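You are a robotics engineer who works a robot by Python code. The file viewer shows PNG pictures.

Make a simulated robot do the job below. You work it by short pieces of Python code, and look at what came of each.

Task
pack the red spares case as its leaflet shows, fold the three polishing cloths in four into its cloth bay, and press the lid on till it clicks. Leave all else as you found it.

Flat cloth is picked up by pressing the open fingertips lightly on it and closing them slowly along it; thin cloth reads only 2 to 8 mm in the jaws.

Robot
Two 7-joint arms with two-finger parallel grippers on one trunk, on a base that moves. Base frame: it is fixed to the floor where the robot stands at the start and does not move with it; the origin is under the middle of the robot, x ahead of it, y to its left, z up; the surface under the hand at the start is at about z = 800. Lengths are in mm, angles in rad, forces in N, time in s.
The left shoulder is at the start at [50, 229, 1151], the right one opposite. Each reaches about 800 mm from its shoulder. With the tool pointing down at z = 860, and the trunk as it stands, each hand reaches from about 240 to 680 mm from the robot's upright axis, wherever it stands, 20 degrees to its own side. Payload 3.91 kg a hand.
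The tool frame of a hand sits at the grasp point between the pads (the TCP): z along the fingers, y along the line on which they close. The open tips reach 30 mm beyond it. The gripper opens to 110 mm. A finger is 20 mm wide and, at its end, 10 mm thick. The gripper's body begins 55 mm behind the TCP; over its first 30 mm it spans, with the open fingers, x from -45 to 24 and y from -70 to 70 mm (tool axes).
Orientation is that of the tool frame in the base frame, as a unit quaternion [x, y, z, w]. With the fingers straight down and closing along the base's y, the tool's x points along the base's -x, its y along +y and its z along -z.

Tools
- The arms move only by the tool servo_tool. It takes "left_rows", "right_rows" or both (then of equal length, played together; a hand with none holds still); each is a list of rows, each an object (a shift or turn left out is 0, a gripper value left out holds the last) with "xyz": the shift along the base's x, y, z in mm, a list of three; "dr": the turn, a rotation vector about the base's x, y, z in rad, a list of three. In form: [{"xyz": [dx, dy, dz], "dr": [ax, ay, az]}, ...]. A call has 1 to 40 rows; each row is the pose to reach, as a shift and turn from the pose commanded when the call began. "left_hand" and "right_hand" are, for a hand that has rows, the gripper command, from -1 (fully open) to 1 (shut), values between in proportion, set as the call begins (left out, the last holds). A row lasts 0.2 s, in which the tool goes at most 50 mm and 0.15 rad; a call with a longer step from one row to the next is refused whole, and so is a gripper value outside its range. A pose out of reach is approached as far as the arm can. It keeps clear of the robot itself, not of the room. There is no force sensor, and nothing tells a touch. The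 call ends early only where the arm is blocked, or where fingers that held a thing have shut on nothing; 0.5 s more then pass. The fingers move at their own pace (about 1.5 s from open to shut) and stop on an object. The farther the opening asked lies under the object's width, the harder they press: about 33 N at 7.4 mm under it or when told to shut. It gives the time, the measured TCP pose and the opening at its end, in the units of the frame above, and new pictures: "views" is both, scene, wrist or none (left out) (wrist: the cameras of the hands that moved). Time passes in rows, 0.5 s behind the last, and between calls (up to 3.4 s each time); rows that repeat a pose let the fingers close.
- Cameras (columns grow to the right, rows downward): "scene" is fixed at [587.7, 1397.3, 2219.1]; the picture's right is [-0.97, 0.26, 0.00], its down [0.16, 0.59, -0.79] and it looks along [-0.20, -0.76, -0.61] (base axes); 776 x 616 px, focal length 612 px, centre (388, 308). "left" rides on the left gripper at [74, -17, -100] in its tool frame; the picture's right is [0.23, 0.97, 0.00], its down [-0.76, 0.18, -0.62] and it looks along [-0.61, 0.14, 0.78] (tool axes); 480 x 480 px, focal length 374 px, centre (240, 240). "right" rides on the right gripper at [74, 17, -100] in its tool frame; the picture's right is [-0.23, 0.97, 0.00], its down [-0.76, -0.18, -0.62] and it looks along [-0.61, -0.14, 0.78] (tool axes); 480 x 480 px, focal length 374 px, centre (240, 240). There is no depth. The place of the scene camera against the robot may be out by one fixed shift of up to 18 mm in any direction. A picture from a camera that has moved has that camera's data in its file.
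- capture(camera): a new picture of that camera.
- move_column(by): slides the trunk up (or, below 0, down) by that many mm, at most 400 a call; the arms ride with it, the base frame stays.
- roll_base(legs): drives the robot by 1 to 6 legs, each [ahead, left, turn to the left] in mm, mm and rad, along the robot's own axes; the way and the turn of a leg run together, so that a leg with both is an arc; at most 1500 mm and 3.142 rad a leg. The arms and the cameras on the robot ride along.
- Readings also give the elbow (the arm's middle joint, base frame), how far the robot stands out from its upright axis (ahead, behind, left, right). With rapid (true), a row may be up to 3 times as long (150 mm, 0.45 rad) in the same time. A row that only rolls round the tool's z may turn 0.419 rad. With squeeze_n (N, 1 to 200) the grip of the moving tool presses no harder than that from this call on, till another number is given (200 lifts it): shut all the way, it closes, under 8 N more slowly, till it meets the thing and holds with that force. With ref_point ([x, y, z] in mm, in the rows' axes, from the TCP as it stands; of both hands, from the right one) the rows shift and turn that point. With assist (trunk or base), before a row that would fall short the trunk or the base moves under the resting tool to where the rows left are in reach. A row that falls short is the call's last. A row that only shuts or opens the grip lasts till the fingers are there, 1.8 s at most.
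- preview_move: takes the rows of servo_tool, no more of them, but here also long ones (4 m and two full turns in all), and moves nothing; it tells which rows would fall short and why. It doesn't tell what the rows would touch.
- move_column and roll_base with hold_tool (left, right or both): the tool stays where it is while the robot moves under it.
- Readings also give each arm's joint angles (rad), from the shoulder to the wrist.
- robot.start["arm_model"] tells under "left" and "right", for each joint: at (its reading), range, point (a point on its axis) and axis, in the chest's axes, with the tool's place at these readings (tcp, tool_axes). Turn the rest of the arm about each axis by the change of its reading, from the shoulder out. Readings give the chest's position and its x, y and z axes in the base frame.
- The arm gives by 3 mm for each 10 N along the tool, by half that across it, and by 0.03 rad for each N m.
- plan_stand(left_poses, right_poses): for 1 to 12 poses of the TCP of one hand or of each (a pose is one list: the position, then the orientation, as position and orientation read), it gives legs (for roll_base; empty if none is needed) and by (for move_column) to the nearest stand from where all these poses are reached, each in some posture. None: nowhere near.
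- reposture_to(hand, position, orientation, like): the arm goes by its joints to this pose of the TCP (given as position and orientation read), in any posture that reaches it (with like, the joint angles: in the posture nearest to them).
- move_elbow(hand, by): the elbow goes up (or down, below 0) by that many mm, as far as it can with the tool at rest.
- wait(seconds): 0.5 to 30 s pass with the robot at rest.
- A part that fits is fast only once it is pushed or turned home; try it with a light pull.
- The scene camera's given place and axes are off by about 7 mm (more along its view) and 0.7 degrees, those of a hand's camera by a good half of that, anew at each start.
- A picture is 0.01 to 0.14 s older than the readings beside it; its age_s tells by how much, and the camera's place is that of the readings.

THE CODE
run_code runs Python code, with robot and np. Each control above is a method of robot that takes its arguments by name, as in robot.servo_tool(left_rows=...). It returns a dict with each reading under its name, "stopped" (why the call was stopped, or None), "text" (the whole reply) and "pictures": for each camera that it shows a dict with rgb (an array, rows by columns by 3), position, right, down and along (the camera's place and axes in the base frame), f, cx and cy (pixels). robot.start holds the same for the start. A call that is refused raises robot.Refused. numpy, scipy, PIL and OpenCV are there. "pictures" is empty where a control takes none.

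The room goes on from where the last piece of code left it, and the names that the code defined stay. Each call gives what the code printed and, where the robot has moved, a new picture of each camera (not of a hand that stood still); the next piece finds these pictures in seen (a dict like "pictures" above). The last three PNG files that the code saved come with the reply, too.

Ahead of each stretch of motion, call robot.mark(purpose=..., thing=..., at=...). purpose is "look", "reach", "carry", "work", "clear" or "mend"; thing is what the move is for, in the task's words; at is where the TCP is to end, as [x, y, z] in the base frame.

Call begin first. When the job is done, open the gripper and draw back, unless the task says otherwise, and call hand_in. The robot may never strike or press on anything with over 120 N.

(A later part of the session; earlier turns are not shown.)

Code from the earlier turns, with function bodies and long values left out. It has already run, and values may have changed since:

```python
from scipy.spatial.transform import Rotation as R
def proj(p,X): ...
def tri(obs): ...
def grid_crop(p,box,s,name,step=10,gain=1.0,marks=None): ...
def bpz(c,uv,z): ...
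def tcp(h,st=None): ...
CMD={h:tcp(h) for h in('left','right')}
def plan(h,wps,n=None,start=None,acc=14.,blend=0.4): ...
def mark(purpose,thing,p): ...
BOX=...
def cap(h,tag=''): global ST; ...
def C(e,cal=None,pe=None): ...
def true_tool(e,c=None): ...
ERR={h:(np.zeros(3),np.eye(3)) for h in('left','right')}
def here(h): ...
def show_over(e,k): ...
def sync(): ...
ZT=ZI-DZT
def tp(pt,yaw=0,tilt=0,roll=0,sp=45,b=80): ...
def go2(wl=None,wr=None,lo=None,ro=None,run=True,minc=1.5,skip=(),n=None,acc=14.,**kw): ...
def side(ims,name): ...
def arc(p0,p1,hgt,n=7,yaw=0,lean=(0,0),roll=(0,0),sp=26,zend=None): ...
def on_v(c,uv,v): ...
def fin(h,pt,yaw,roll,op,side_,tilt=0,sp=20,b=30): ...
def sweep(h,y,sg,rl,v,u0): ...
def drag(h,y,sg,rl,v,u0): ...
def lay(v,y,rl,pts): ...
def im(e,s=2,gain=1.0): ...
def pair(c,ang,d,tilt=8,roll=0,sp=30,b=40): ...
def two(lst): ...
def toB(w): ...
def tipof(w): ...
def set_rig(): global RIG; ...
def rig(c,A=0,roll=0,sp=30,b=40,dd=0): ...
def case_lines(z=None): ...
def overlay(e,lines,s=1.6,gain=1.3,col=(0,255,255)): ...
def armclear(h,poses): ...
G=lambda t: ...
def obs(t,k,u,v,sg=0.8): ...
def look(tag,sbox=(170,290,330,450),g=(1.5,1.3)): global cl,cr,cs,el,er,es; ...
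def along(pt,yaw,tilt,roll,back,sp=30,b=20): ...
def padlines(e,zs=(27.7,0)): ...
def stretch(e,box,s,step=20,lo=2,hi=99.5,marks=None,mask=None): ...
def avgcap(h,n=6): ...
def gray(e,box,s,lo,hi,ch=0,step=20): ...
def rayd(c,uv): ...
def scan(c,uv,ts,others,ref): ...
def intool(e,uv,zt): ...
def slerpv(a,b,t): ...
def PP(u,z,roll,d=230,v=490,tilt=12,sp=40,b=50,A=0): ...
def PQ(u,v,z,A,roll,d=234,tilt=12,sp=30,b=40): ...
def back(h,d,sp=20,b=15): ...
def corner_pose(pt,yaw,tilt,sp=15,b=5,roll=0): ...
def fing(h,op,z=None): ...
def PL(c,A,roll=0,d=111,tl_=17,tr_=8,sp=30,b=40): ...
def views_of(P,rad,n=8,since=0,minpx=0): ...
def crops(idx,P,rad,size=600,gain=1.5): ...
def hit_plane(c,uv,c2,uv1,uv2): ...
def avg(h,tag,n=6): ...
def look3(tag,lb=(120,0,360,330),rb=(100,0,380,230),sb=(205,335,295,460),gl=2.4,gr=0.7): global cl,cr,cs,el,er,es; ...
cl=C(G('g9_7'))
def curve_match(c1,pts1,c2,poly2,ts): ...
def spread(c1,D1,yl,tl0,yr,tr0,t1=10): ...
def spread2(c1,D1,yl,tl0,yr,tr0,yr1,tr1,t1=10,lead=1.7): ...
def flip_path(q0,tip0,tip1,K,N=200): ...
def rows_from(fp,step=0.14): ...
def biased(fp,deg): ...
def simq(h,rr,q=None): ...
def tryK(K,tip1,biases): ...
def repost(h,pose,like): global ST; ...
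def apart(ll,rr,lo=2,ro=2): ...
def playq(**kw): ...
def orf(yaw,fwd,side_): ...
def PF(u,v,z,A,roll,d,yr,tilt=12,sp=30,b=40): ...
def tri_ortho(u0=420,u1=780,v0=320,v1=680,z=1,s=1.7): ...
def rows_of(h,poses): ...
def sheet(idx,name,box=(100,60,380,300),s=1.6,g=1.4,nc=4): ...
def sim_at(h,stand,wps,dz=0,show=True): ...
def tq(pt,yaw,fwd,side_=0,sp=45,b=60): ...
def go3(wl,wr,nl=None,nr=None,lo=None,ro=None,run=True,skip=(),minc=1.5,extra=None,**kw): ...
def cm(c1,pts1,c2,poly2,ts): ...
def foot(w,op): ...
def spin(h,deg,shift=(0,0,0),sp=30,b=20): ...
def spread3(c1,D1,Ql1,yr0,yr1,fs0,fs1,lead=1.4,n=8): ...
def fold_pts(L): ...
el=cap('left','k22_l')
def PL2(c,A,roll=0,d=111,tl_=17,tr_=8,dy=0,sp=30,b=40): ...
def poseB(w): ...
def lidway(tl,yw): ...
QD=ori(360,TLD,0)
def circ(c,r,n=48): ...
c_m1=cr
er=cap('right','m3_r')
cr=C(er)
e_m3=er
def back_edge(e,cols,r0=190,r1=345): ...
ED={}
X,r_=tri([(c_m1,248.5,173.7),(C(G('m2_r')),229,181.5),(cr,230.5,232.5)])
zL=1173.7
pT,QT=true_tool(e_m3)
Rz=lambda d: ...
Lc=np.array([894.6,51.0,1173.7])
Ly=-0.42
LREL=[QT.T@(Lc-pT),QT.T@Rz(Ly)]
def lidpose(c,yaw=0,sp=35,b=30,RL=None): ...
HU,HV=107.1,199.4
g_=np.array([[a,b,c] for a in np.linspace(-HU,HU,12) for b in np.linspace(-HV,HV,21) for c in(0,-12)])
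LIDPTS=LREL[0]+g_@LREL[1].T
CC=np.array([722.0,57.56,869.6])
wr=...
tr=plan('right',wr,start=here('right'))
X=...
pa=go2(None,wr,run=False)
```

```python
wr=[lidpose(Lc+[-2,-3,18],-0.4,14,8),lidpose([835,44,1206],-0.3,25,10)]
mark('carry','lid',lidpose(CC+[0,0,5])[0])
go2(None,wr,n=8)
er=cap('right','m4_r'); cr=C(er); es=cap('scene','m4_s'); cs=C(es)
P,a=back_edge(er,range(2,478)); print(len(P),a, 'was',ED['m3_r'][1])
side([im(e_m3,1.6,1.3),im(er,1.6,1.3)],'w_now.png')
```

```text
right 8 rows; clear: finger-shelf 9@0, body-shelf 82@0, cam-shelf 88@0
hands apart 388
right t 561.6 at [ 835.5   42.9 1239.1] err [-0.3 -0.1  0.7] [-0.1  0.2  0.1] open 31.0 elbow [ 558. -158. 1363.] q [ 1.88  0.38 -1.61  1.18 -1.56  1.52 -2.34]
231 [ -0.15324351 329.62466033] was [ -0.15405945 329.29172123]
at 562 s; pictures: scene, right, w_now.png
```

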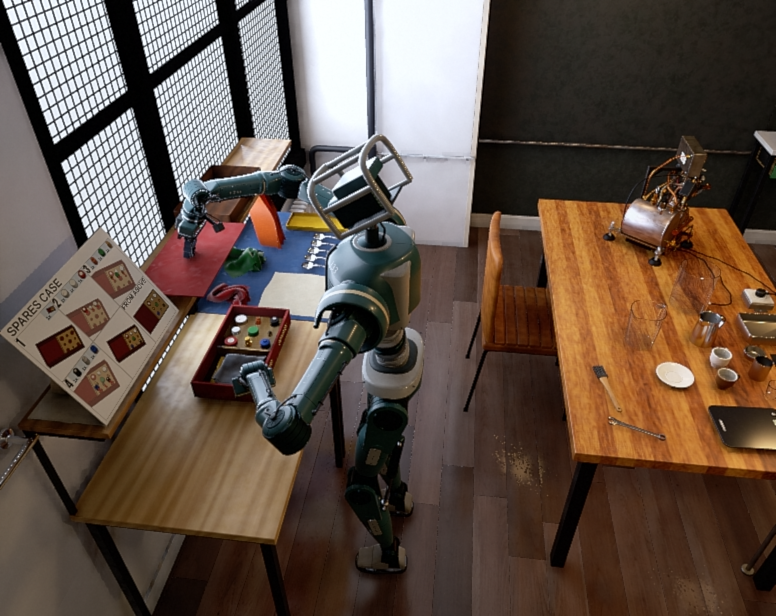

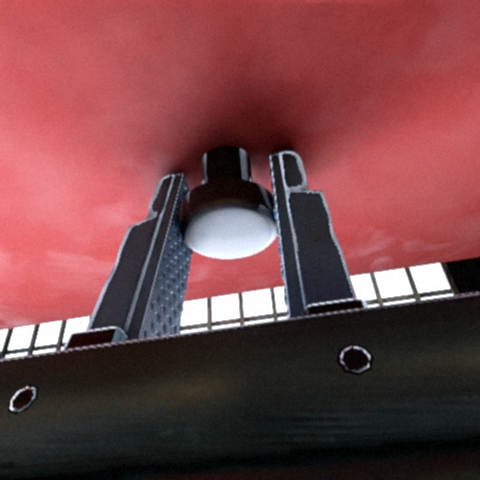

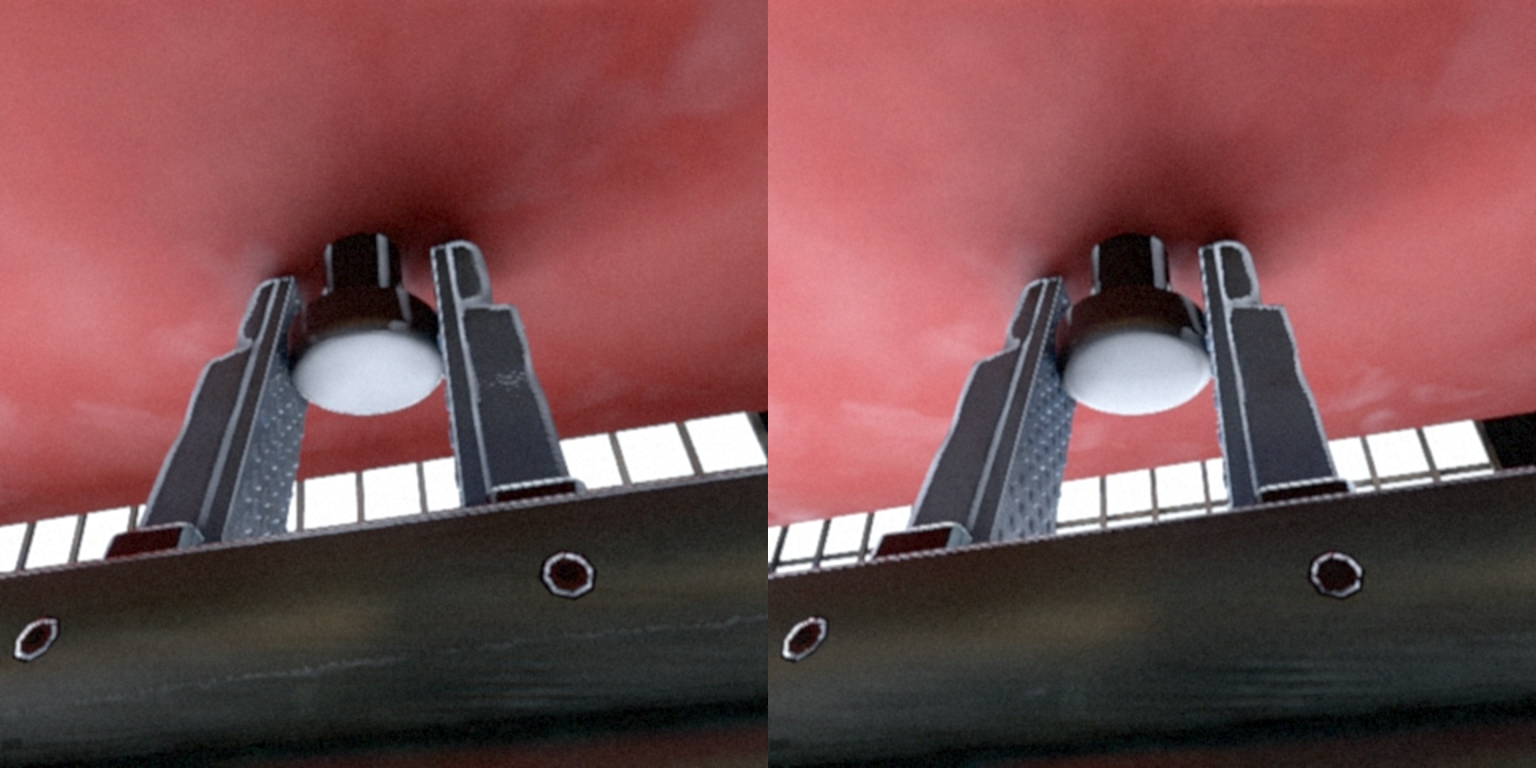

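```python
wr=[lidpose([690,45,1207],0,40,40),lidpose([634,50,1165],0,40,40),lidpose([634,57,1030],0,40,50),lidpose([700,57.5,927],0,30,30),lidpose(CC+[0,0,28],0,18,10)]
go2(None,wr,n=24)
look('m5',(170,290,310,420),g=(1.8,1.3))
```

```text
right 24 rows; clear: finger-shelf 37@0, finger-brass 40@23, finger-div 58@23
hands apart 205
right t 566.8 at [723.6  57.7 929.4] err [-0.5  0.5 -0. ] [-0.   0.2 -0.3] open 31.0 elbow [ 555. -195. 1231.] q [ 1.44  0.5  -1.93  1.69 -2.08  1.08 -1.76]
at 567 s; pictures: scene, right, w_now.png, s_now.png
```

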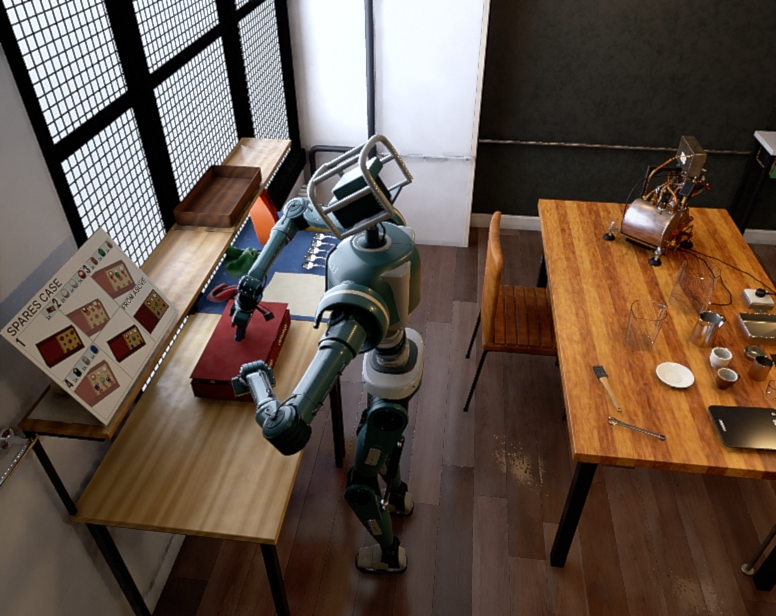

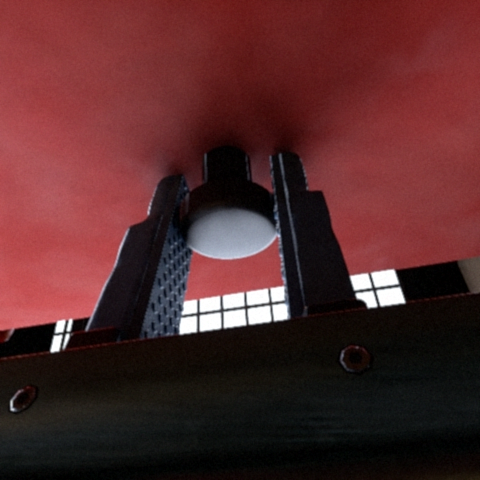

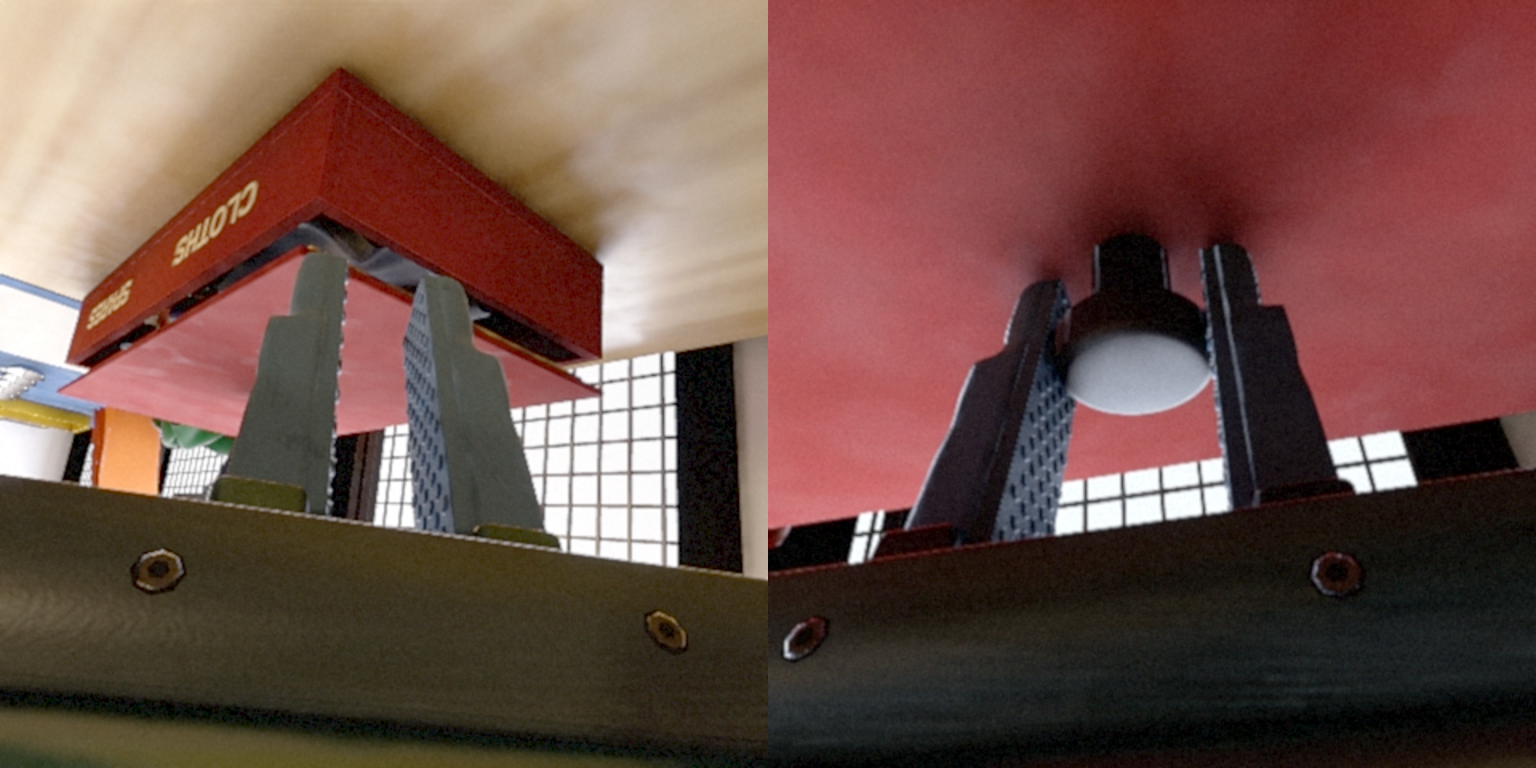

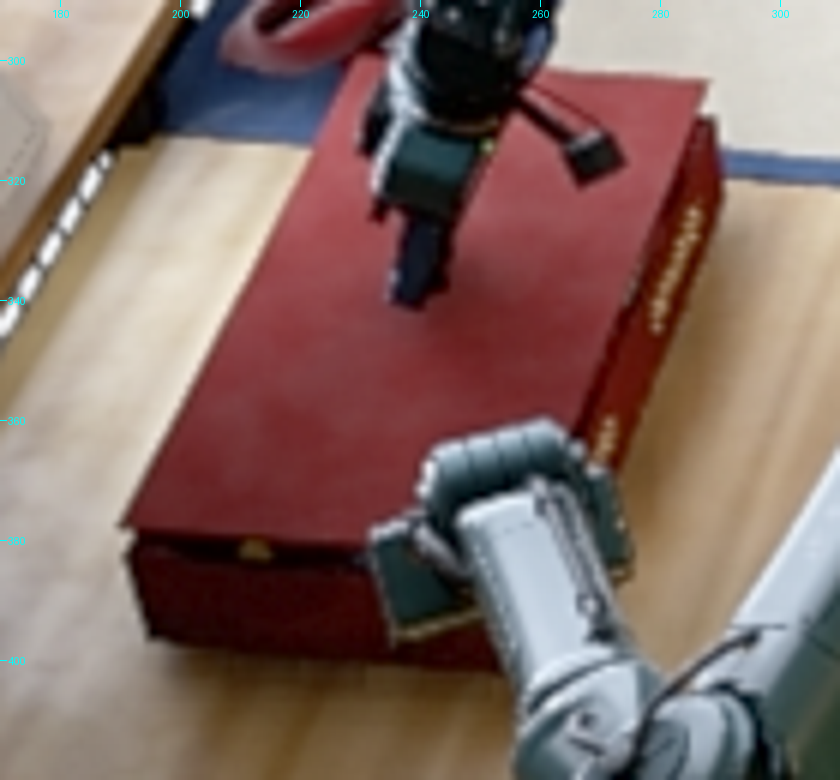

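```python
def rectp(c,yaw,hu=HU,hv=HV,RL=None):
    RL=Rz(yaw) if RL is None else RL
    return np.array(c)+np.array([[-hu,-hv,0],[-hu,hv,0],[hu,hv,0],[hu,-hv,0],[-hu,-hv,0]])@RL.T
pT,QT=true_tool(er); Lnow=pT+QT@LREL[0]; RLnow=QT@LREL[1]; print(Lnow.round(1),np.degrees(R.from_matrix(RLnow).as_rotvec()).round(2))
mk=[proj(cl,x) for x in rectp(Lnow,0,RL=RLnow)[:4]]+[proj(cl,x) for x in rectp(CC,0)[:4]]+[proj(cl,x) for x in rectp([CC[0],CC[1],ZT],0)[:3]]
print(np.round(mk,1))
side([grid_crop(el,(25,180,85,260),10,None,5,gain=2.2,marks=mk),grid_crop(el,(170,100,230,180),10,None,5,gain=2.2,marks=mk),grid_crop(el,(335,185,395,265),10,None,5,gain=2.2,marks=mk)],'w_now.png')
```

```text
[722.2  59.6 896.5] [-0.06  0.65  0.09]
[[ 36.6 246.5]
 [192.8 162.3]
 [378.  249.9]
 [168.3 277.8]
 [ 41.4 227.8]
 [198.3 124.4]
 [376.4 225.4]
 [170.  263.6]
 [ 54.  184.8]
 [213.5  39.8]
 [377.7 163.7]]
at 567 s; pictures: w_now.png
```

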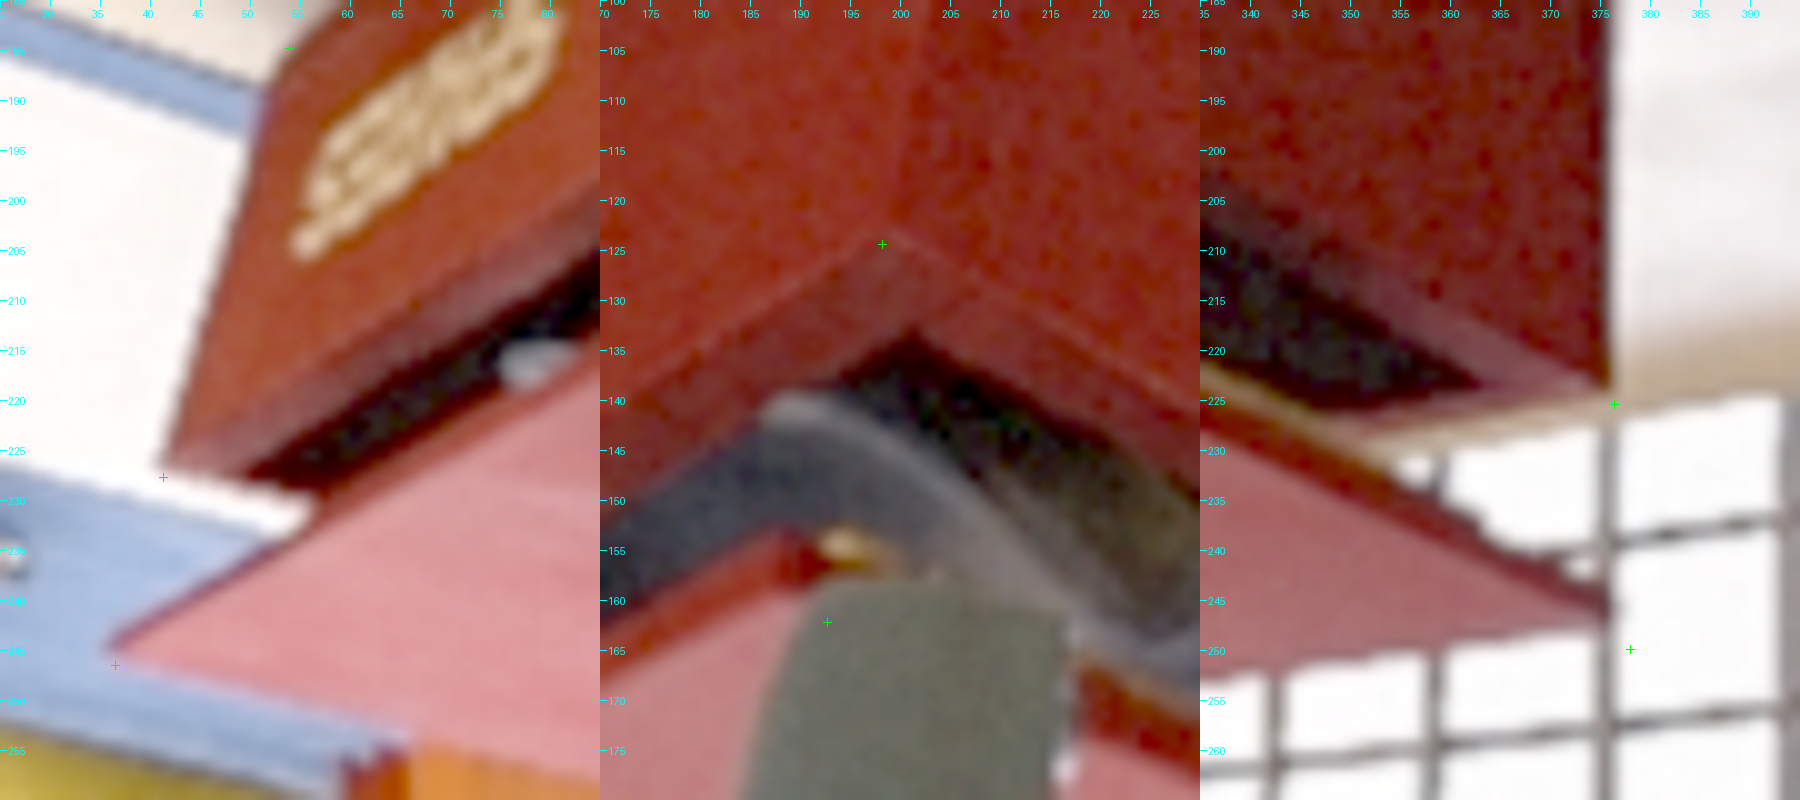

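```python
from scipy.optimize import least_squares
from scipy.ndimage import map_coordinates, gaussian_filter
def edge_pts(e,a,b,n=25,w=3.0,ch=None,sign=0):
    img=e['rgb'].astype(float); img=img.sum(2) if ch is None else img@np.array(ch,float); a=np.array(a,float); b=np.array(b,float); d=(b-a)/np.linalg.norm(b-a); nn=np.array([-d[1],d[0]]); out=[]
    s=np.arange(-w,w+.01,.1)
    for t in np.linspace(0,1,n):
        p=a+(b-a)*t; pr=np.mean([map_coordinates(img,[(p[1]+k*d[1]+s*nn[1])-.5,(p[0]+k*d[0]+s*nn[0])-.5],order=3) for k in(-1,0,1)],0); g=np.gradient(pr); g=np.abs(g) if sign==0 else sign*g
        out.append(p+s[g.argmax()]*nn)
    out=np.array(out); off=(out-a)@nn; tt=(out-a)@d; ok=np.ones(len(out),bool)
    for _ in range(3): f=np.polyfit(tt[ok],off[ok],1); r_=off-np.polyval(f,tt); ok=np.abs(r_)<max(.25,1.8*r_[ok].std())
    return out[ok],r_[ok].std()
e0=G('m1_l'); c0=C(e0)
EC={'F':edge_pts(e0,(47,222.5),(193,126.3),ch=(0,1,1)),'L':edge_pts(e0,(204,125.5),(371,221.5),ch=(0,1,1)),'vFR':edge_pts(e0,(50,193),(42,222)),'vBL':edge_pts(e0,(376.6,168),(376.2,220)),'bF':edge_pts(e0,(60,177),(208,47)),'bL':edge_pts(e0,(219,47),(370,160))}
EL={'F':edge_pts(el,(42,241.7),(184,160.7),ch=(0,1,1),w=2.2),'L1':edge_pts(el,(220,173.2),(254,189.5),n=10,ch=(0,1,1),w=2.2),'L2':edge_pts(el,(318,220),(370,244.7),n=14,ch=(0,1,1),w=2.2),'R':edge_pts(el,(41,246.4),(142,272),ch=(-1,1,1),w=2.5),'B':edge_pts(el,(324,254.5),(372,248),n=14,w=2.5),'B2':edge_pts(el,(212,271.5),(236,268),n=8,w=2.5)}
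print({k:(len(v[0]),round(v[1],2)) for k,v in {**EC}.items()},{k:(len(v[0]),round(v[1],2)) for k,v in EL.items()})
side([grid_crop(e0,(30,30,390,290),2.6,None,0,gain=1.8,marks=[p for v in EC.values() for p in v[0]]),grid_crop(el,(30,30,390,290),2.6,None,0,gain=1.8,marks=[p for v in EL.values() for p in v[0]])],'w_now.png')
```

```text
{'F': (25, np.float64(0.06)), 'L': (23, np.float64(0.09)), 'vFR': (25, np.float64(0.06)), 'vBL': (24, np.float64(0.17)), 'bF': (24, np.float64(0.08)), 'bL': (22, np.float64(0.16))} {'F': (19, np.float64(0.14)), 'L1': (8, np.float64(0.18)), 'L2': (12, np.float64(0.08)), 'R': (20, np.float64(0.34)), 'B': (13, np.float64(0.12)), 'B2': (8, np.float64(0.06))}
at 567 s; pictures: w_now.png
```

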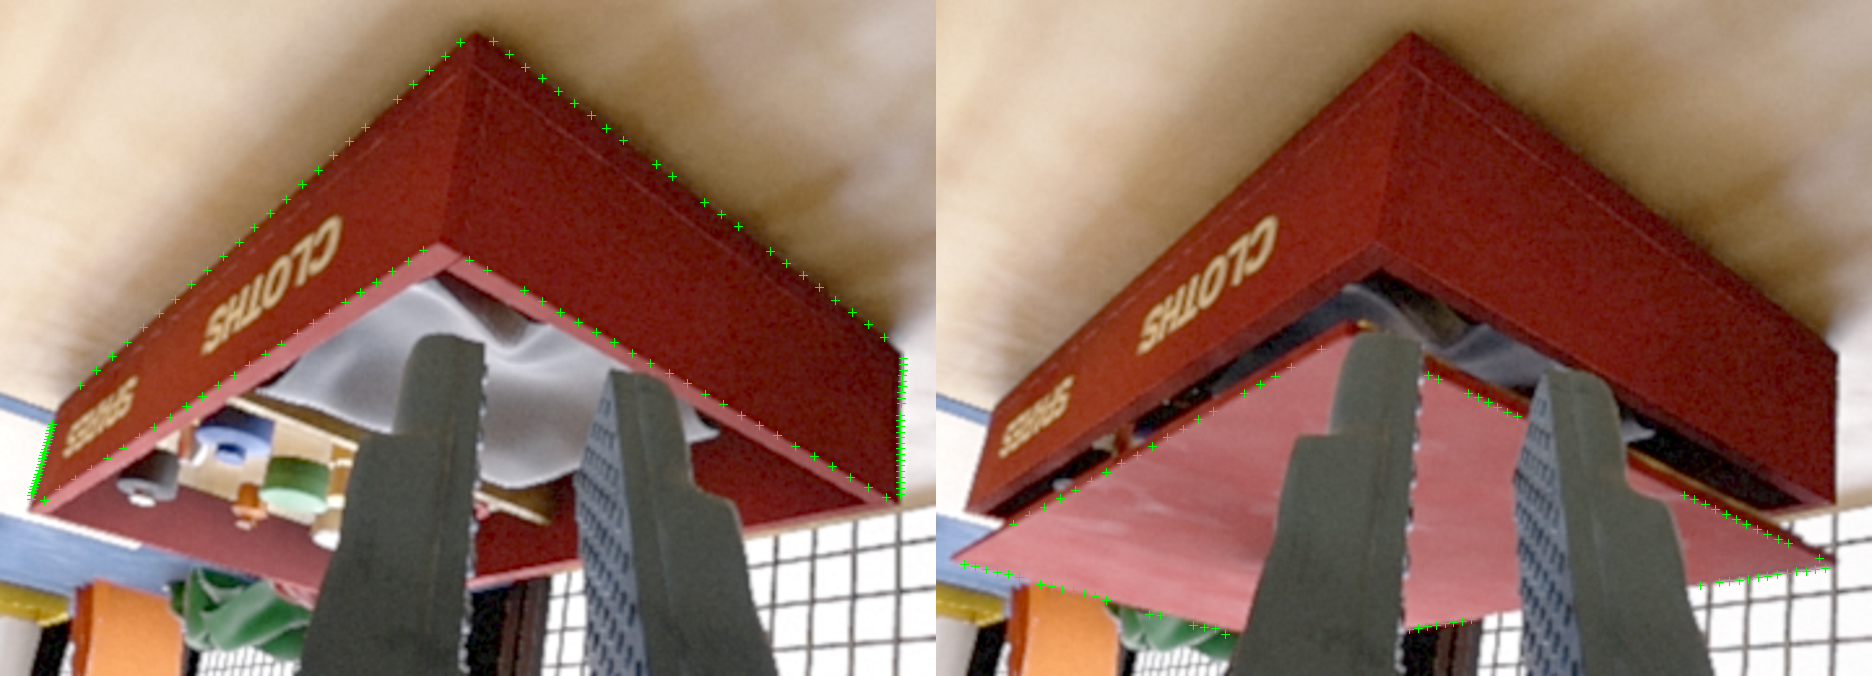

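```python
EC['R']=edge_pts(e0,(46,228),(140,253),w=2.5); EC['B']=edge_pts(e0,(322,232.5),(370,225.6),n=14,w=2.2); EC['B2']=edge_pts(e0,(213,255),(238,250.5),n=8,w=2.5)
def camp(c,x): 
    A=R.from_rotvec(x[3:6]).as_matrix(); return dict(c,position=c['position']+x[:3],right=A@c['right'],down=A@c['down'],along=A@c['along'])
def lres(c,a,b,P):
    p,q=proj(c,a),proj(c,b); d=(q-p)/np.linalg.norm(q-p); return (P-p)@np.array([-d[1],d[0]])
def case_res(x):
    c=camp(c0,x); T=rectp(CC,0); B=rectp([CC[0],CC[1],ZT+x[6]],0)
    L={'F':(T[0],T[1]),'L':(T[1],T[2]),'B':(T[2],T[3]),'B2':(T[2],T[3]),'R':(T[3],T[0]),'vFR':(T[0],B[0]),'vBL':(T[2],B[2]),'bF':(B[0],B[1]),'bL':(B[1],B[2])}
    return np.concatenate([lres(c,*L[k],EC[k][0])/np.sqrt(len(EC[k][0]))/0.3 for k in L]+[x[:3]/2,x[3:6]/0.005,[x[6]/1.5]])
s1=least_squares(case_res,np.zeros(7)); print(s1.x[:3].round(2),np.degrees(s1.x[3:6]).round(2),s1.x[6].round(2),round(s1.cost,2)); cfit=camp(c0,s1.x)
def lid_fit(EL,L0,RL0,sp=3.,sr=0.008):
    def res(x):
        T=rectp(L0+x[:3],0,RL=R.from_rotvec(x[3:]).as_matrix()@RL0); L={'F':(T[0],T[1]),'L1':(T[1],T[2]),'L2':(T[1],T[2]),'B':(T[2],T[3]),'B2':(T[2],T[3]),'R':(T[3],T[0])}
        return np.concatenate([lres(cfit,*L[k],EL[k][0])/np.sqrt(len(EL[k][0]))/0.3 for k in L if k in EL]+[x[:3]/sp,x[3:]/sr])
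    s=least_squares(res,np.zeros(6)); cov=np.linalg.inv(s.jac.T@s.jac); Lf=L0+s.x[:3]; RLf=R.from_rotvec(s.x[3:]).as_matrix()@RL0
    print('lid - case',(Lf-CC).round(2),'rot',np.degrees(R.from_matrix(RLf).as_rotvec()).round(2),'sd',np.sqrt(np.diag(cov))[:3].round(2),np.degrees(np.sqrt(np.diag(cov))[3:]).round(2),'cost',round(s.cost,2)); return Lf,RLf
Lf,RLf=lid_fit(EL,Lnow,RLnow); print('model',(Lnow-CC).round(2))
_=lid_fit(EL,Lnow,RLnow,10,0.05)
print(el['position'],e0['position'])
```

```text
[-0.13 -0.41 -0.34] [-0.19 -0.03  0.16] 2.34 20.82
lid - case [-1.2   1.25 27.81] rot [-0.52  0.51  0.52] sd [0.85 1.17 0.46] [0.09 0.14 0.18] cost 7.93
model [ 0.19  2.07 26.9 ]
lid - case [-0.95  1.03 27.73] rot [-0.53  0.48  0.58] sd [0.98 1.35 0.53] [0.09 0.16 0.2 ] cost 6.72
[ 638.6  229.3 1008. ] [ 638.5  229.5 1008. ]
at 567 s; pictures: none, as the robot has not moved
```

```python
T=rectp(CC,0); B=rectp([CC[0],CC[1],ZT+s1.x[6]],0)
L={'F':(T[0],T[1]),'L':(T[1],T[2]),'B':(T[2],T[3]),'B2':(T[2],T[3]),'R':(T[3],T[0]),'vFR':(T[0],B[0]),'vBL':(T[2],B[2]),'bF':(B[0],B[1]),'bL':(B[1],B[2])}
for k in L: r_=lres(cfit,*L[k],EC[k][0]); print('case',k,r_[:3].mean().round(2),r_[-3:].mean().round(2))
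T=rectp(Lf,0,RL=RLf); L={'F':(T[0],T[1]),'L1':(T[1],T[2]),'L2':(T[1],T[2]),'B':(T[2],T[3]),'B2':(T[2],T[3]),'R':(T[3],T[0])}
for k in L: r_=lres(cfit,*L[k],EL[k][0]); print('lid',k,r_[:3].mean().round(2),r_[-3:].mean().round(2))
side([grid_crop(e0,(200,205,400,275),4.6,None,10,gain=1.8,marks=[p for k in('B','B2') for p in EC[k][0]]+[proj(cfit,rectp(CC,0)[2:4])]),grid_crop(el,(200,215,400,285),4.6,None,10,gain=1.8,marks=[proj(cfit,T[2:4])])],'w_now.png')
grid_crop(es,(180,290,300,410),8,'s_now.png',10,gain=1.6,marks=[proj(cs,x) for x in rectp(Lf,0,RL=RLf)[:4]]+[proj(cs,x) for x in rectp(CC,0)[:4]])
```

```text
case F 0.24 -0.24
case L -0.27 -0.31
case B -0.06 -1.78
case B2 1.61 -1.11
case R -0.54 0.61
case vFR -0.19 -0.03
case vBL 0.0 0.18
case bF 0.44 -0.21
case bL 0.25 -0.07
lid F -0.48 0.35
lid L1 0.26 0.28
lid L2 -0.24 -0.23
lid B 0.26 0.01
lid B2 -0.32 -0.25
lid R 0.91 -1.43
at 567 s; pictures: w_now.png, s_now.png
```

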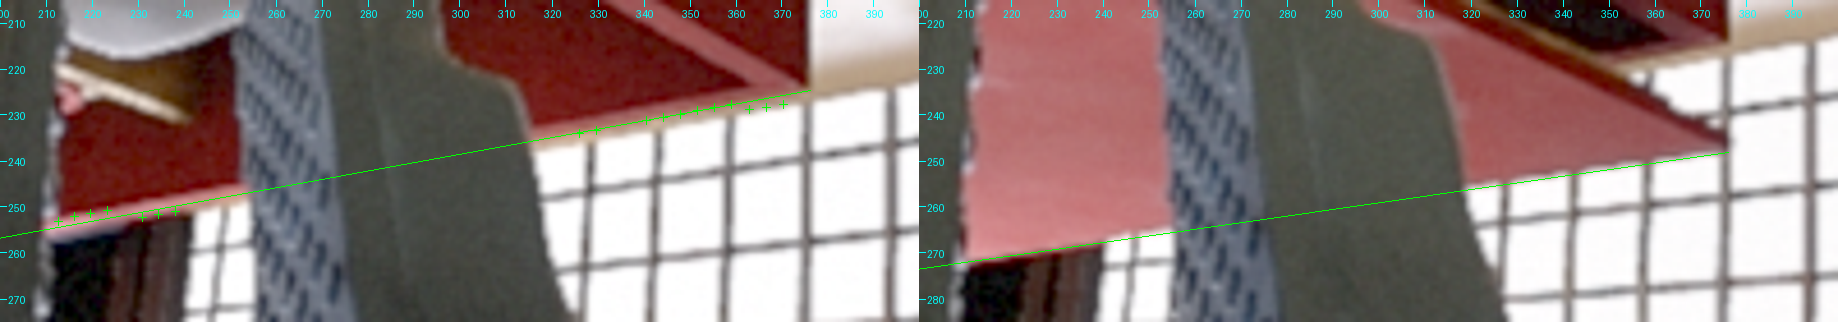

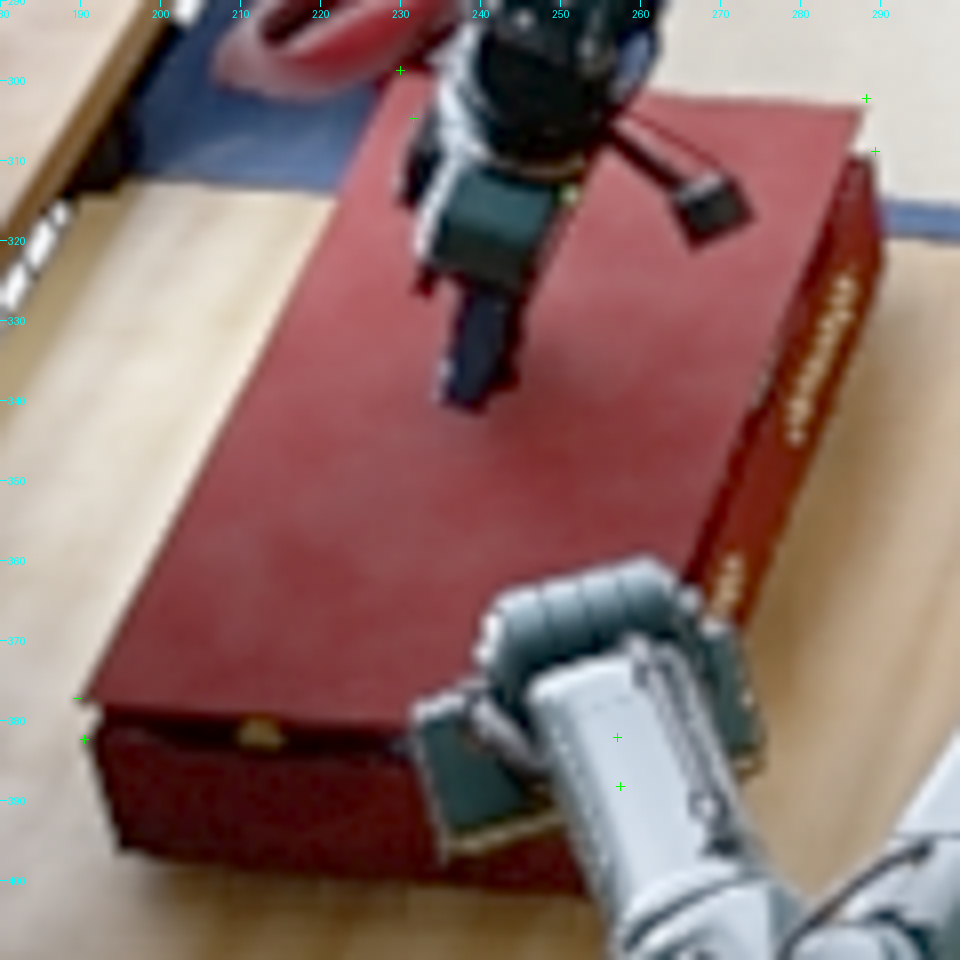

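```python
def avgcap(h,n=6):
    es_=[dict(robot.capture(camera=h)['pictures'][h]) for _ in range(n)]; return np.mean([e['rgb'].astype(float) for e in es_],0)
eS=dict(es,rgb=avgcap('scene')); eL=dict(el,rgb=avgcap('left'))
eS0=dict(G('k14_s')); eS0['rgb']=np.mean([G(t)['rgb'].astype(float) for t in('k14_s','k15_s','k13_s')],0); cs0=C(G('k14_s'))
def seg(c,a,b,t0,t1): p,q=proj(c,a+(b-a)*t0),proj(c,a+(b-a)*t1); return p,q
def box_edges(e,c,T,spec,w=1.6):
    L={'F':(T[0],T[1]),'L':(T[1],T[2]),'B':(T[2],T[3]),'R':(T[3],T[0])}; out=[]
    for k,t0,t1,ch,sg in spec:
        p,q=seg(c,*L[k],t0,t1); P,sd=edge_pts(e,p,q,n=max(8,int(np.linalg.norm(q-p)/2)),w=w,ch=ch,sign=sg); out.append((k,P)); r_=lres(c,*L[k],P); print(k,len(P),round(sd,2),r_[:3].mean().round(2),r_[-3:].mean().round(2),end=' | ')
    print(); return out
Tc=rectp(CC,0); Tl=rectp(Lf,0,RL=RLf)
SC0=box_edges(eS0,cs0,Tc,[('B',.05,.8,(0,1,1),0),('R',.2,.95,(0,1,1),0),('F',.05,.95,(1,0,0),0),('L',.05,.95,(1,0,0),0)],w=1.4)
SL=box_edges(eS,cs,Tl,[('B',.05,.78,(0,1,1),0),('R',.6,.95,(0,1,1),0),('F',.05,.65,(1,0,0),0),('L',.42,.95,(1,0,0),0)])
side([grid_crop(eS0,(180,290,300,410),7.5,None,0,gain=1.6,marks=[p for k,P in SC0 for p in P]),grid_crop(eS,(180,290,300,410),7.5,None,0,gain=1.6,marks=[p for k,P in SL for p in P])],'s_now.png')
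grid_crop(eL,(25,200,165,290),12,'w_now.png',10,gain=1.4,marks=[p for p in EL['R'][0]])
```

```text
B 33 0.06 -0.2 0.0 | R 17 0.26 1.23 0.13 | F 37 0.07 -0.13 0.17 | L 25 0.11 -0.5 -0.2 | 
B 32 0.06 0.03 0.53 | R 10 0.14 0.97 1.03 | F 17 0.13 -0.57 -0.13 | L 15 0.2 -0.3 -0.4 |
at 567 s; pictures: s_now.png, w_now.png
```

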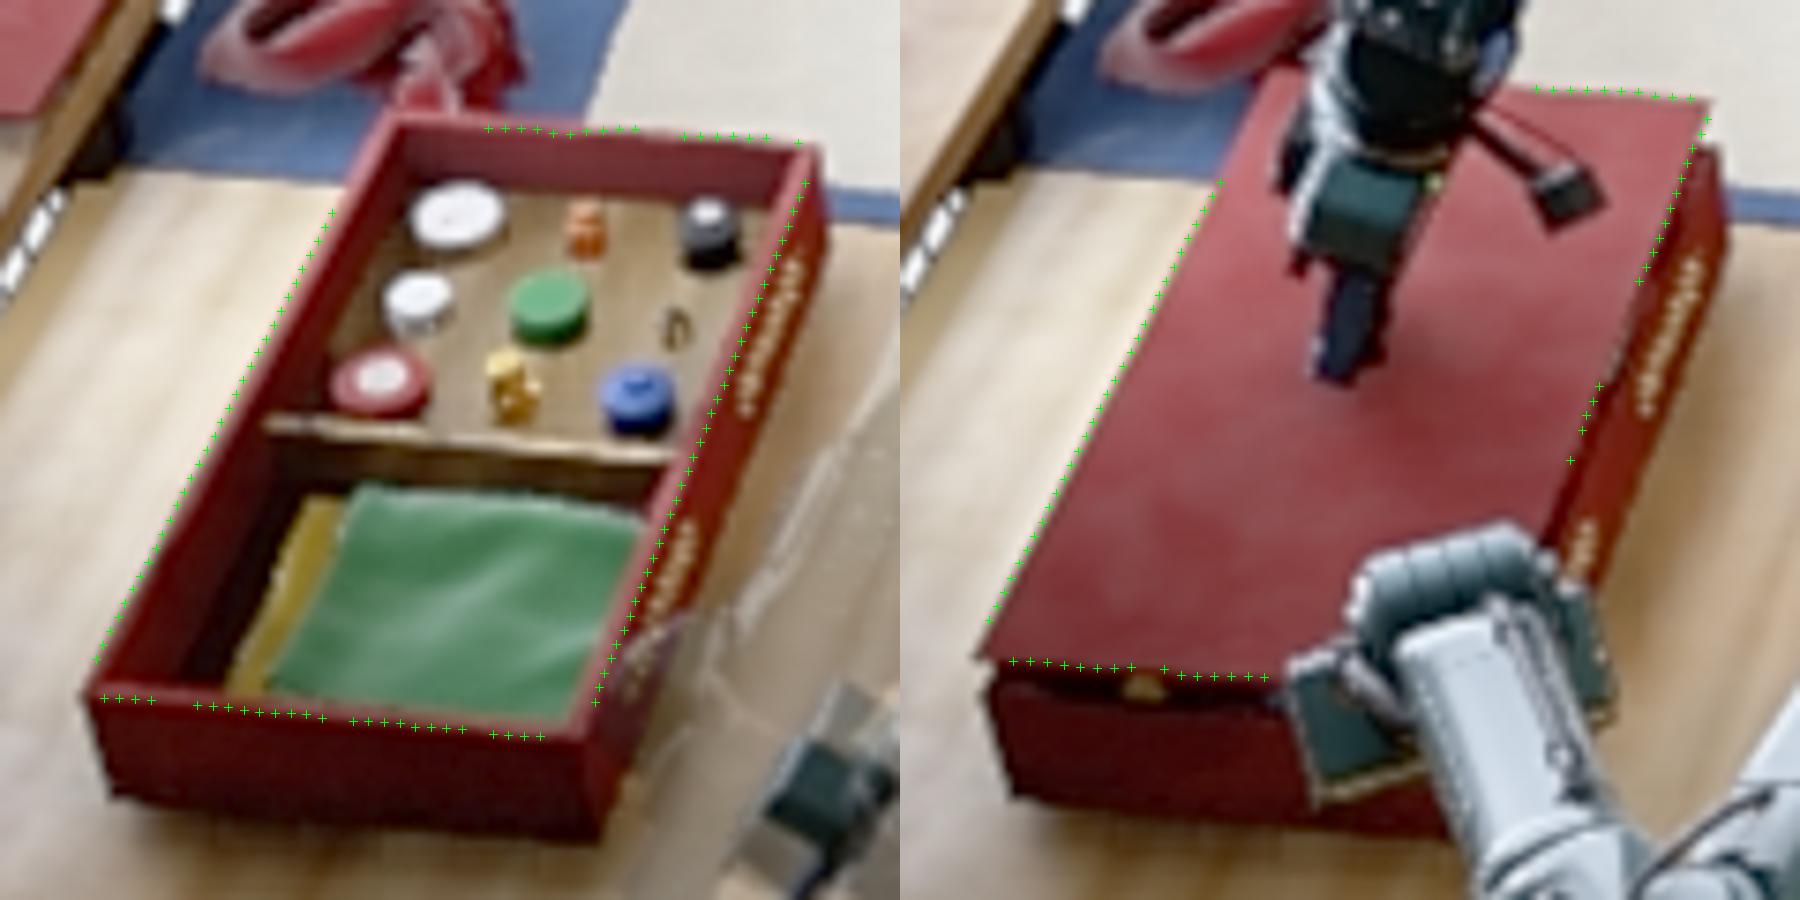

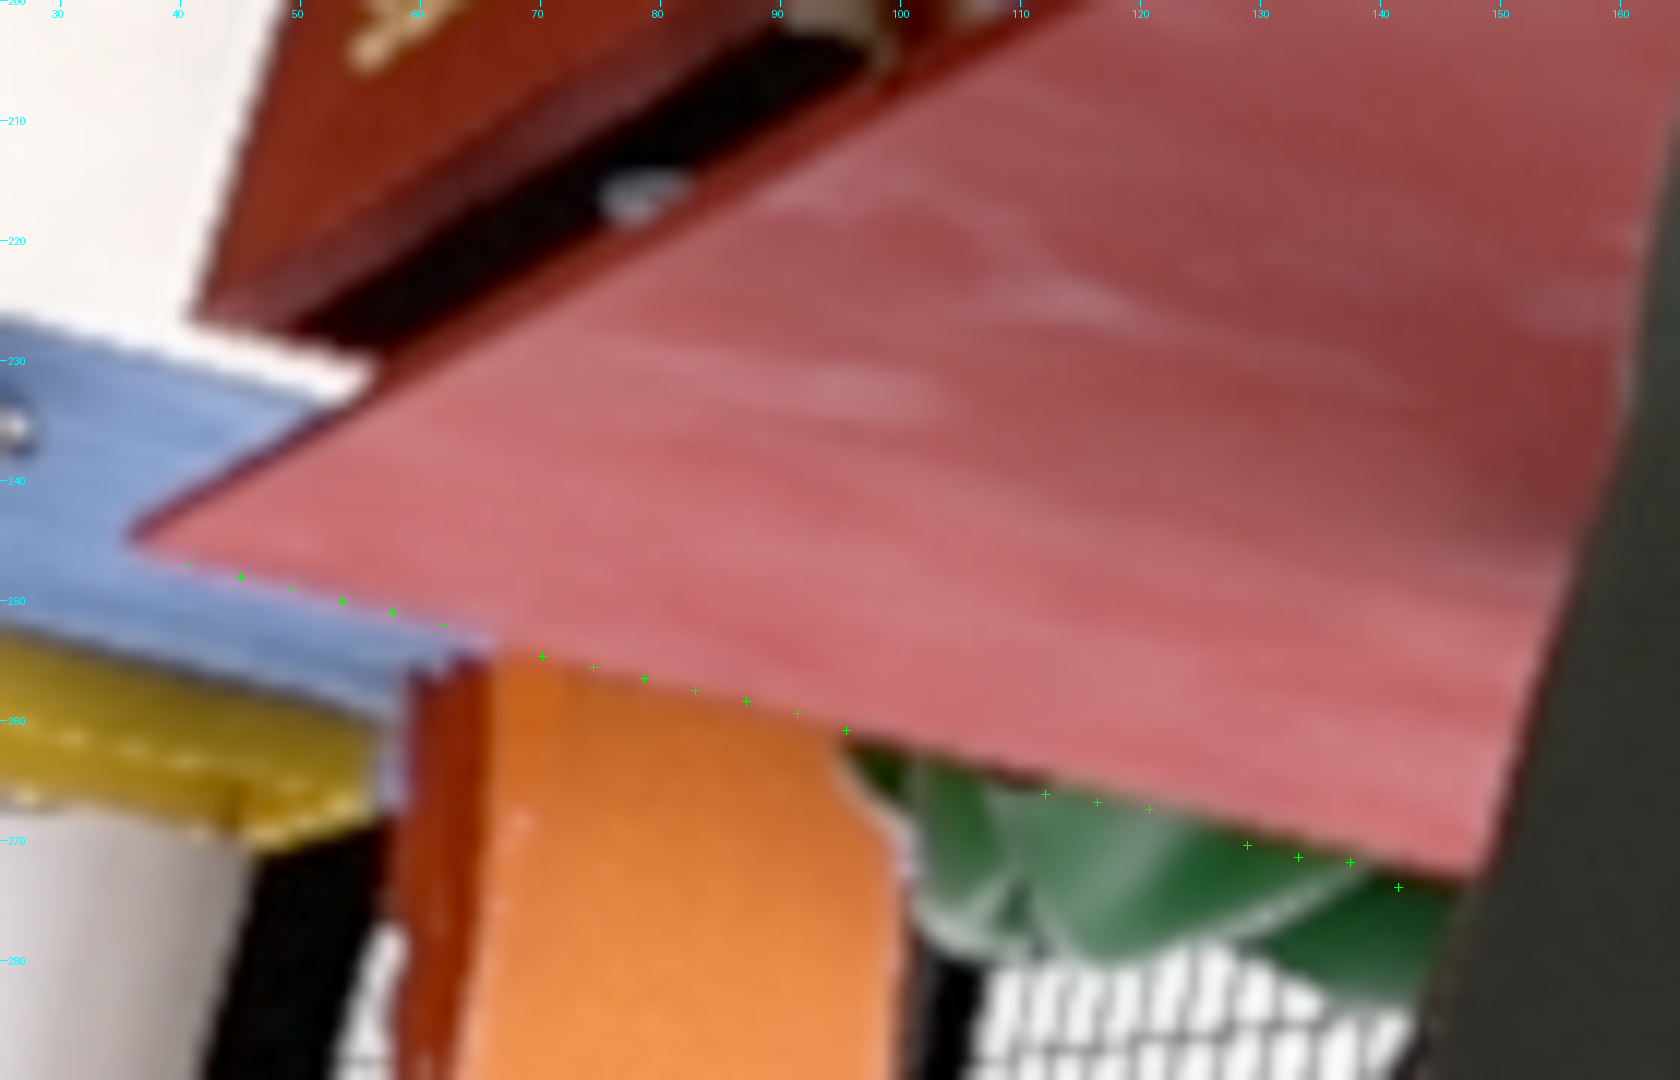

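```python
EC.pop('B',None); EC.pop('B2',None); EC['R']=(EC['R'][0][EC['R'][0][:,0]<86],0)
def case_res(x):
    c=camp(c0,x); T=rectp(CC,0); B=rectp([CC[0],CC[1],ZT+x[6]],0)
    L={'F':(T[0],T[1]),'L':(T[1],T[2]),'R':(T[3],T[0]),'vFR':(T[0],B[0]),'vBL':(T[2],B[2]),'bF':(B[0],B[1]),'bL':(B[1],B[2])}
    return np.concatenate([lres(c,*L[k],EC[k][0])/np.sqrt(len(EC[k][0]))/(0.1 if k in'FL' else 0.3) for k in L]+[x[:3]/2,x[3:6]/0.005,[x[6]/1.5]])
s1=least_squares(case_res,np.zeros(7)); print(s1.x[:3].round(2),np.degrees(s1.x[3:6]).round(2),s1.x[6].round(2),round(s1.cost,2)); cfit=camp(c0,s1.x)
def Ls(T): return {'F':(T[0],T[1]),'L':(T[1],T[2]),'B':(T[2],T[3]),'R':(T[3],T[0])}
def sres(x): c=camp(cs0,np.r_[0,0,0,x]); return np.concatenate([lres(c,*Ls(Tc)[k],P)/np.sqrt(len(P))/(0.08 if k in'BF' else .4) for k,P in SC0])
s2=least_squares(sres,np.zeros(3)); sfit=camp(cs0,np.r_[0,0,0,s2.x]); print('scene',np.degrees(s2.x).round(3),round(s2.cost,2))
def lid_fit2(EL,SL,L0,RL0,sp=3.,sr=0.008,ws=1):
    def res(x):
        L=Ls(rectp(L0+x[:3],0,RL=R.from_rotvec(x[3:]).as_matrix()@RL0))
        return np.concatenate([lres(cfit,*L[k[0]],v[0])/np.sqrt(len(v[0]))/(0.15 if k[0] in'FL' else .5) for k,v in EL.items()]+[ws*lres(sfit,*L[k],P)/np.sqrt(len(P))/{'B':.1,'F':.4,'L':.6,'R':.6}[k] for k,P in SL]+[x[:3]/sp,x[3:]/sr])
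    s=least_squares(res,np.zeros(6)); cov=np.linalg.inv(s.jac.T@s.jac); Lf=L0+s.x[:3]; RLf=R.from_rotvec(s.x[3:]).as_matrix()@RL0
    print('lid - case',(Lf-CC).round(2),'rot',np.degrees(R.from_matrix(RLf).as_rotvec()).round(2),'sd',np.sqrt(np.diag(cov))[:3].round(2),np.degrees(np.sqrt(np.diag(cov))[3:]).round(2),'cost',round(s.cost,2)); return Lf,RLf
EL['R']=(EL['R'][0][EL['R'][0][:,0]<97],0)
_=lid_fit2(EL,SL,Lnow,RLnow,ws=0); Lf,RLf=lid_fit2(EL,SL,Lnow,RLnow)
print((rectp(Lf,0,RL=RLf)-Tc)[:4].round(1))
```

```text
[-0.25 -0.6   0.29] [-0.06 -0.08  0.16] 2.4 2.76
scene [-0.112  0.162  0.129] 1.89
lid - case [-1.87  2.51 27.73] rot [-0.2   0.63  0.51] sd [0.71 1.14 0.55] [0.11 0.1  0.14] cost 3.6
lid - case [-2.2   2.82 27.93] rot [-0.21  0.67  0.48] sd [0.46 0.97 0.46] [0.11 0.08 0.11] cost 4.26
[[-0.5  1.9 29.9]
 [-3.9  1.9 28.5]
 [-3.9  3.7 26. ]
 [-0.5  3.7 27.4]]
at 567 s; pictures: none, as the robot has not moved
```

```python
def lid_corr(Lf,RLf,target,sp=12,b=5):
    p,Q=here('right'); dR=RLf.T; return (np.array(target,float)+dR@(p-Lf),dR@Q,sp,b)
Lf2=Lf+[0.25,-0.3,0]
w=lid_corr(Lf2,RLf,CC+[0,0,15])
mark('carry','lid',w[0]-[0,0,10])
go2(None,[w],n=4)
def measure(tag,L0,RL0):
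    global eL,eS,el,es,er
    el=cap('left',tag+'_l'); es=cap('scene',tag+'_s'); eL=dict(el,rgb=avgcap('left',4)); eS=dict(es,rgb=avgcap('scene',4))
    Lm=Ls(rectp(L0,0,RL=RL0)); E={}
    def part(k,c0_,c1_,ch,w=2.0):
        a,b=Lm[k]; X=np.linspace(a,b,400); uv=proj(cfit,X); uv=uv[(uv[:,0]>c0_)&(uv[:,0]<c1_)]; return edge_pts(eL,uv[0],uv[-1],n=max(8,int(abs(c1_-c0_)/5)),w=w,ch=ch)
    E['F']=part('F',48,184,(0,1,1)); E['L1']=part('L',222,256,(0,1,1)); E['L2']=part('L',318,368,(0,1,1)); E['R']=part('R',44,92,(-1,1,1),2.2); E['B']=part('B',324,370,None,2.2)
    S=box_edges(eS,sfit,rectp(L0,0,RL=RL0),[('B',.05,.78,(0,1,1),0),('R',.6,.95,(0,1,1),0)])
    _=lid_fit2(E,S,L0,RL0,ws=0); Lf,RLf=lid_fit2(E,S,L0,RL0); print((rectp(Lf,0,RL=RLf)-Tc)[:4].round(1))
    mk=[p for v in E.values() for p in v[0]]
    side([grid_crop(eL,(25,180,85,260),10,None,5,gain=2.2,marks=mk),grid_crop(eL,(170,100,230,180),10,None,5,gain=2.2,marks=mk),grid_crop(eL,(335,185,395,265),10,None,5,gain=2.2,marks=mk)],'w_now.png')
    return Lf,RLf
Lf,RLf=measure('m6',CC+[0,0,15],np.eye(3))
```

```text
right 4 rows; clear: finger-brass 27@3, finger-div 45@3, finger-blue 53@3
hands apart 218
right t 567.9 at [726.1  54.3 916.8] err [ 0.3 -0.3  0.3] [-0.2  0.4  0.3] open 31.0 elbow [ 553. -196. 1224.] q [ 1.42  0.5  -1.94  1.66 -2.11  1.06 -1.76]
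B 32 0.05 0.5 -0.37 | R 10 0.13 -0.6 -0.73 | 
lid - case [-0.61  3.1  16.69] rot [ 0.17 -0.02  0.69] sd [0.65 1.12 0.61] [0.11 0.1  0.12] cost 3.02
lid - case [-0.74  3.   16.77] rot [0.13 0.01 0.65] sd [0.49 1.03 0.56] [0.11 0.08 0.11] cost 4.12
[[ 1.5  1.8 16.4]
 [-3.   1.8 17.2]
 [-3.   4.2 17.2]
 [ 1.5  4.2 16.3]]
at 568 s; pictures: scene, right, w_now.png
```

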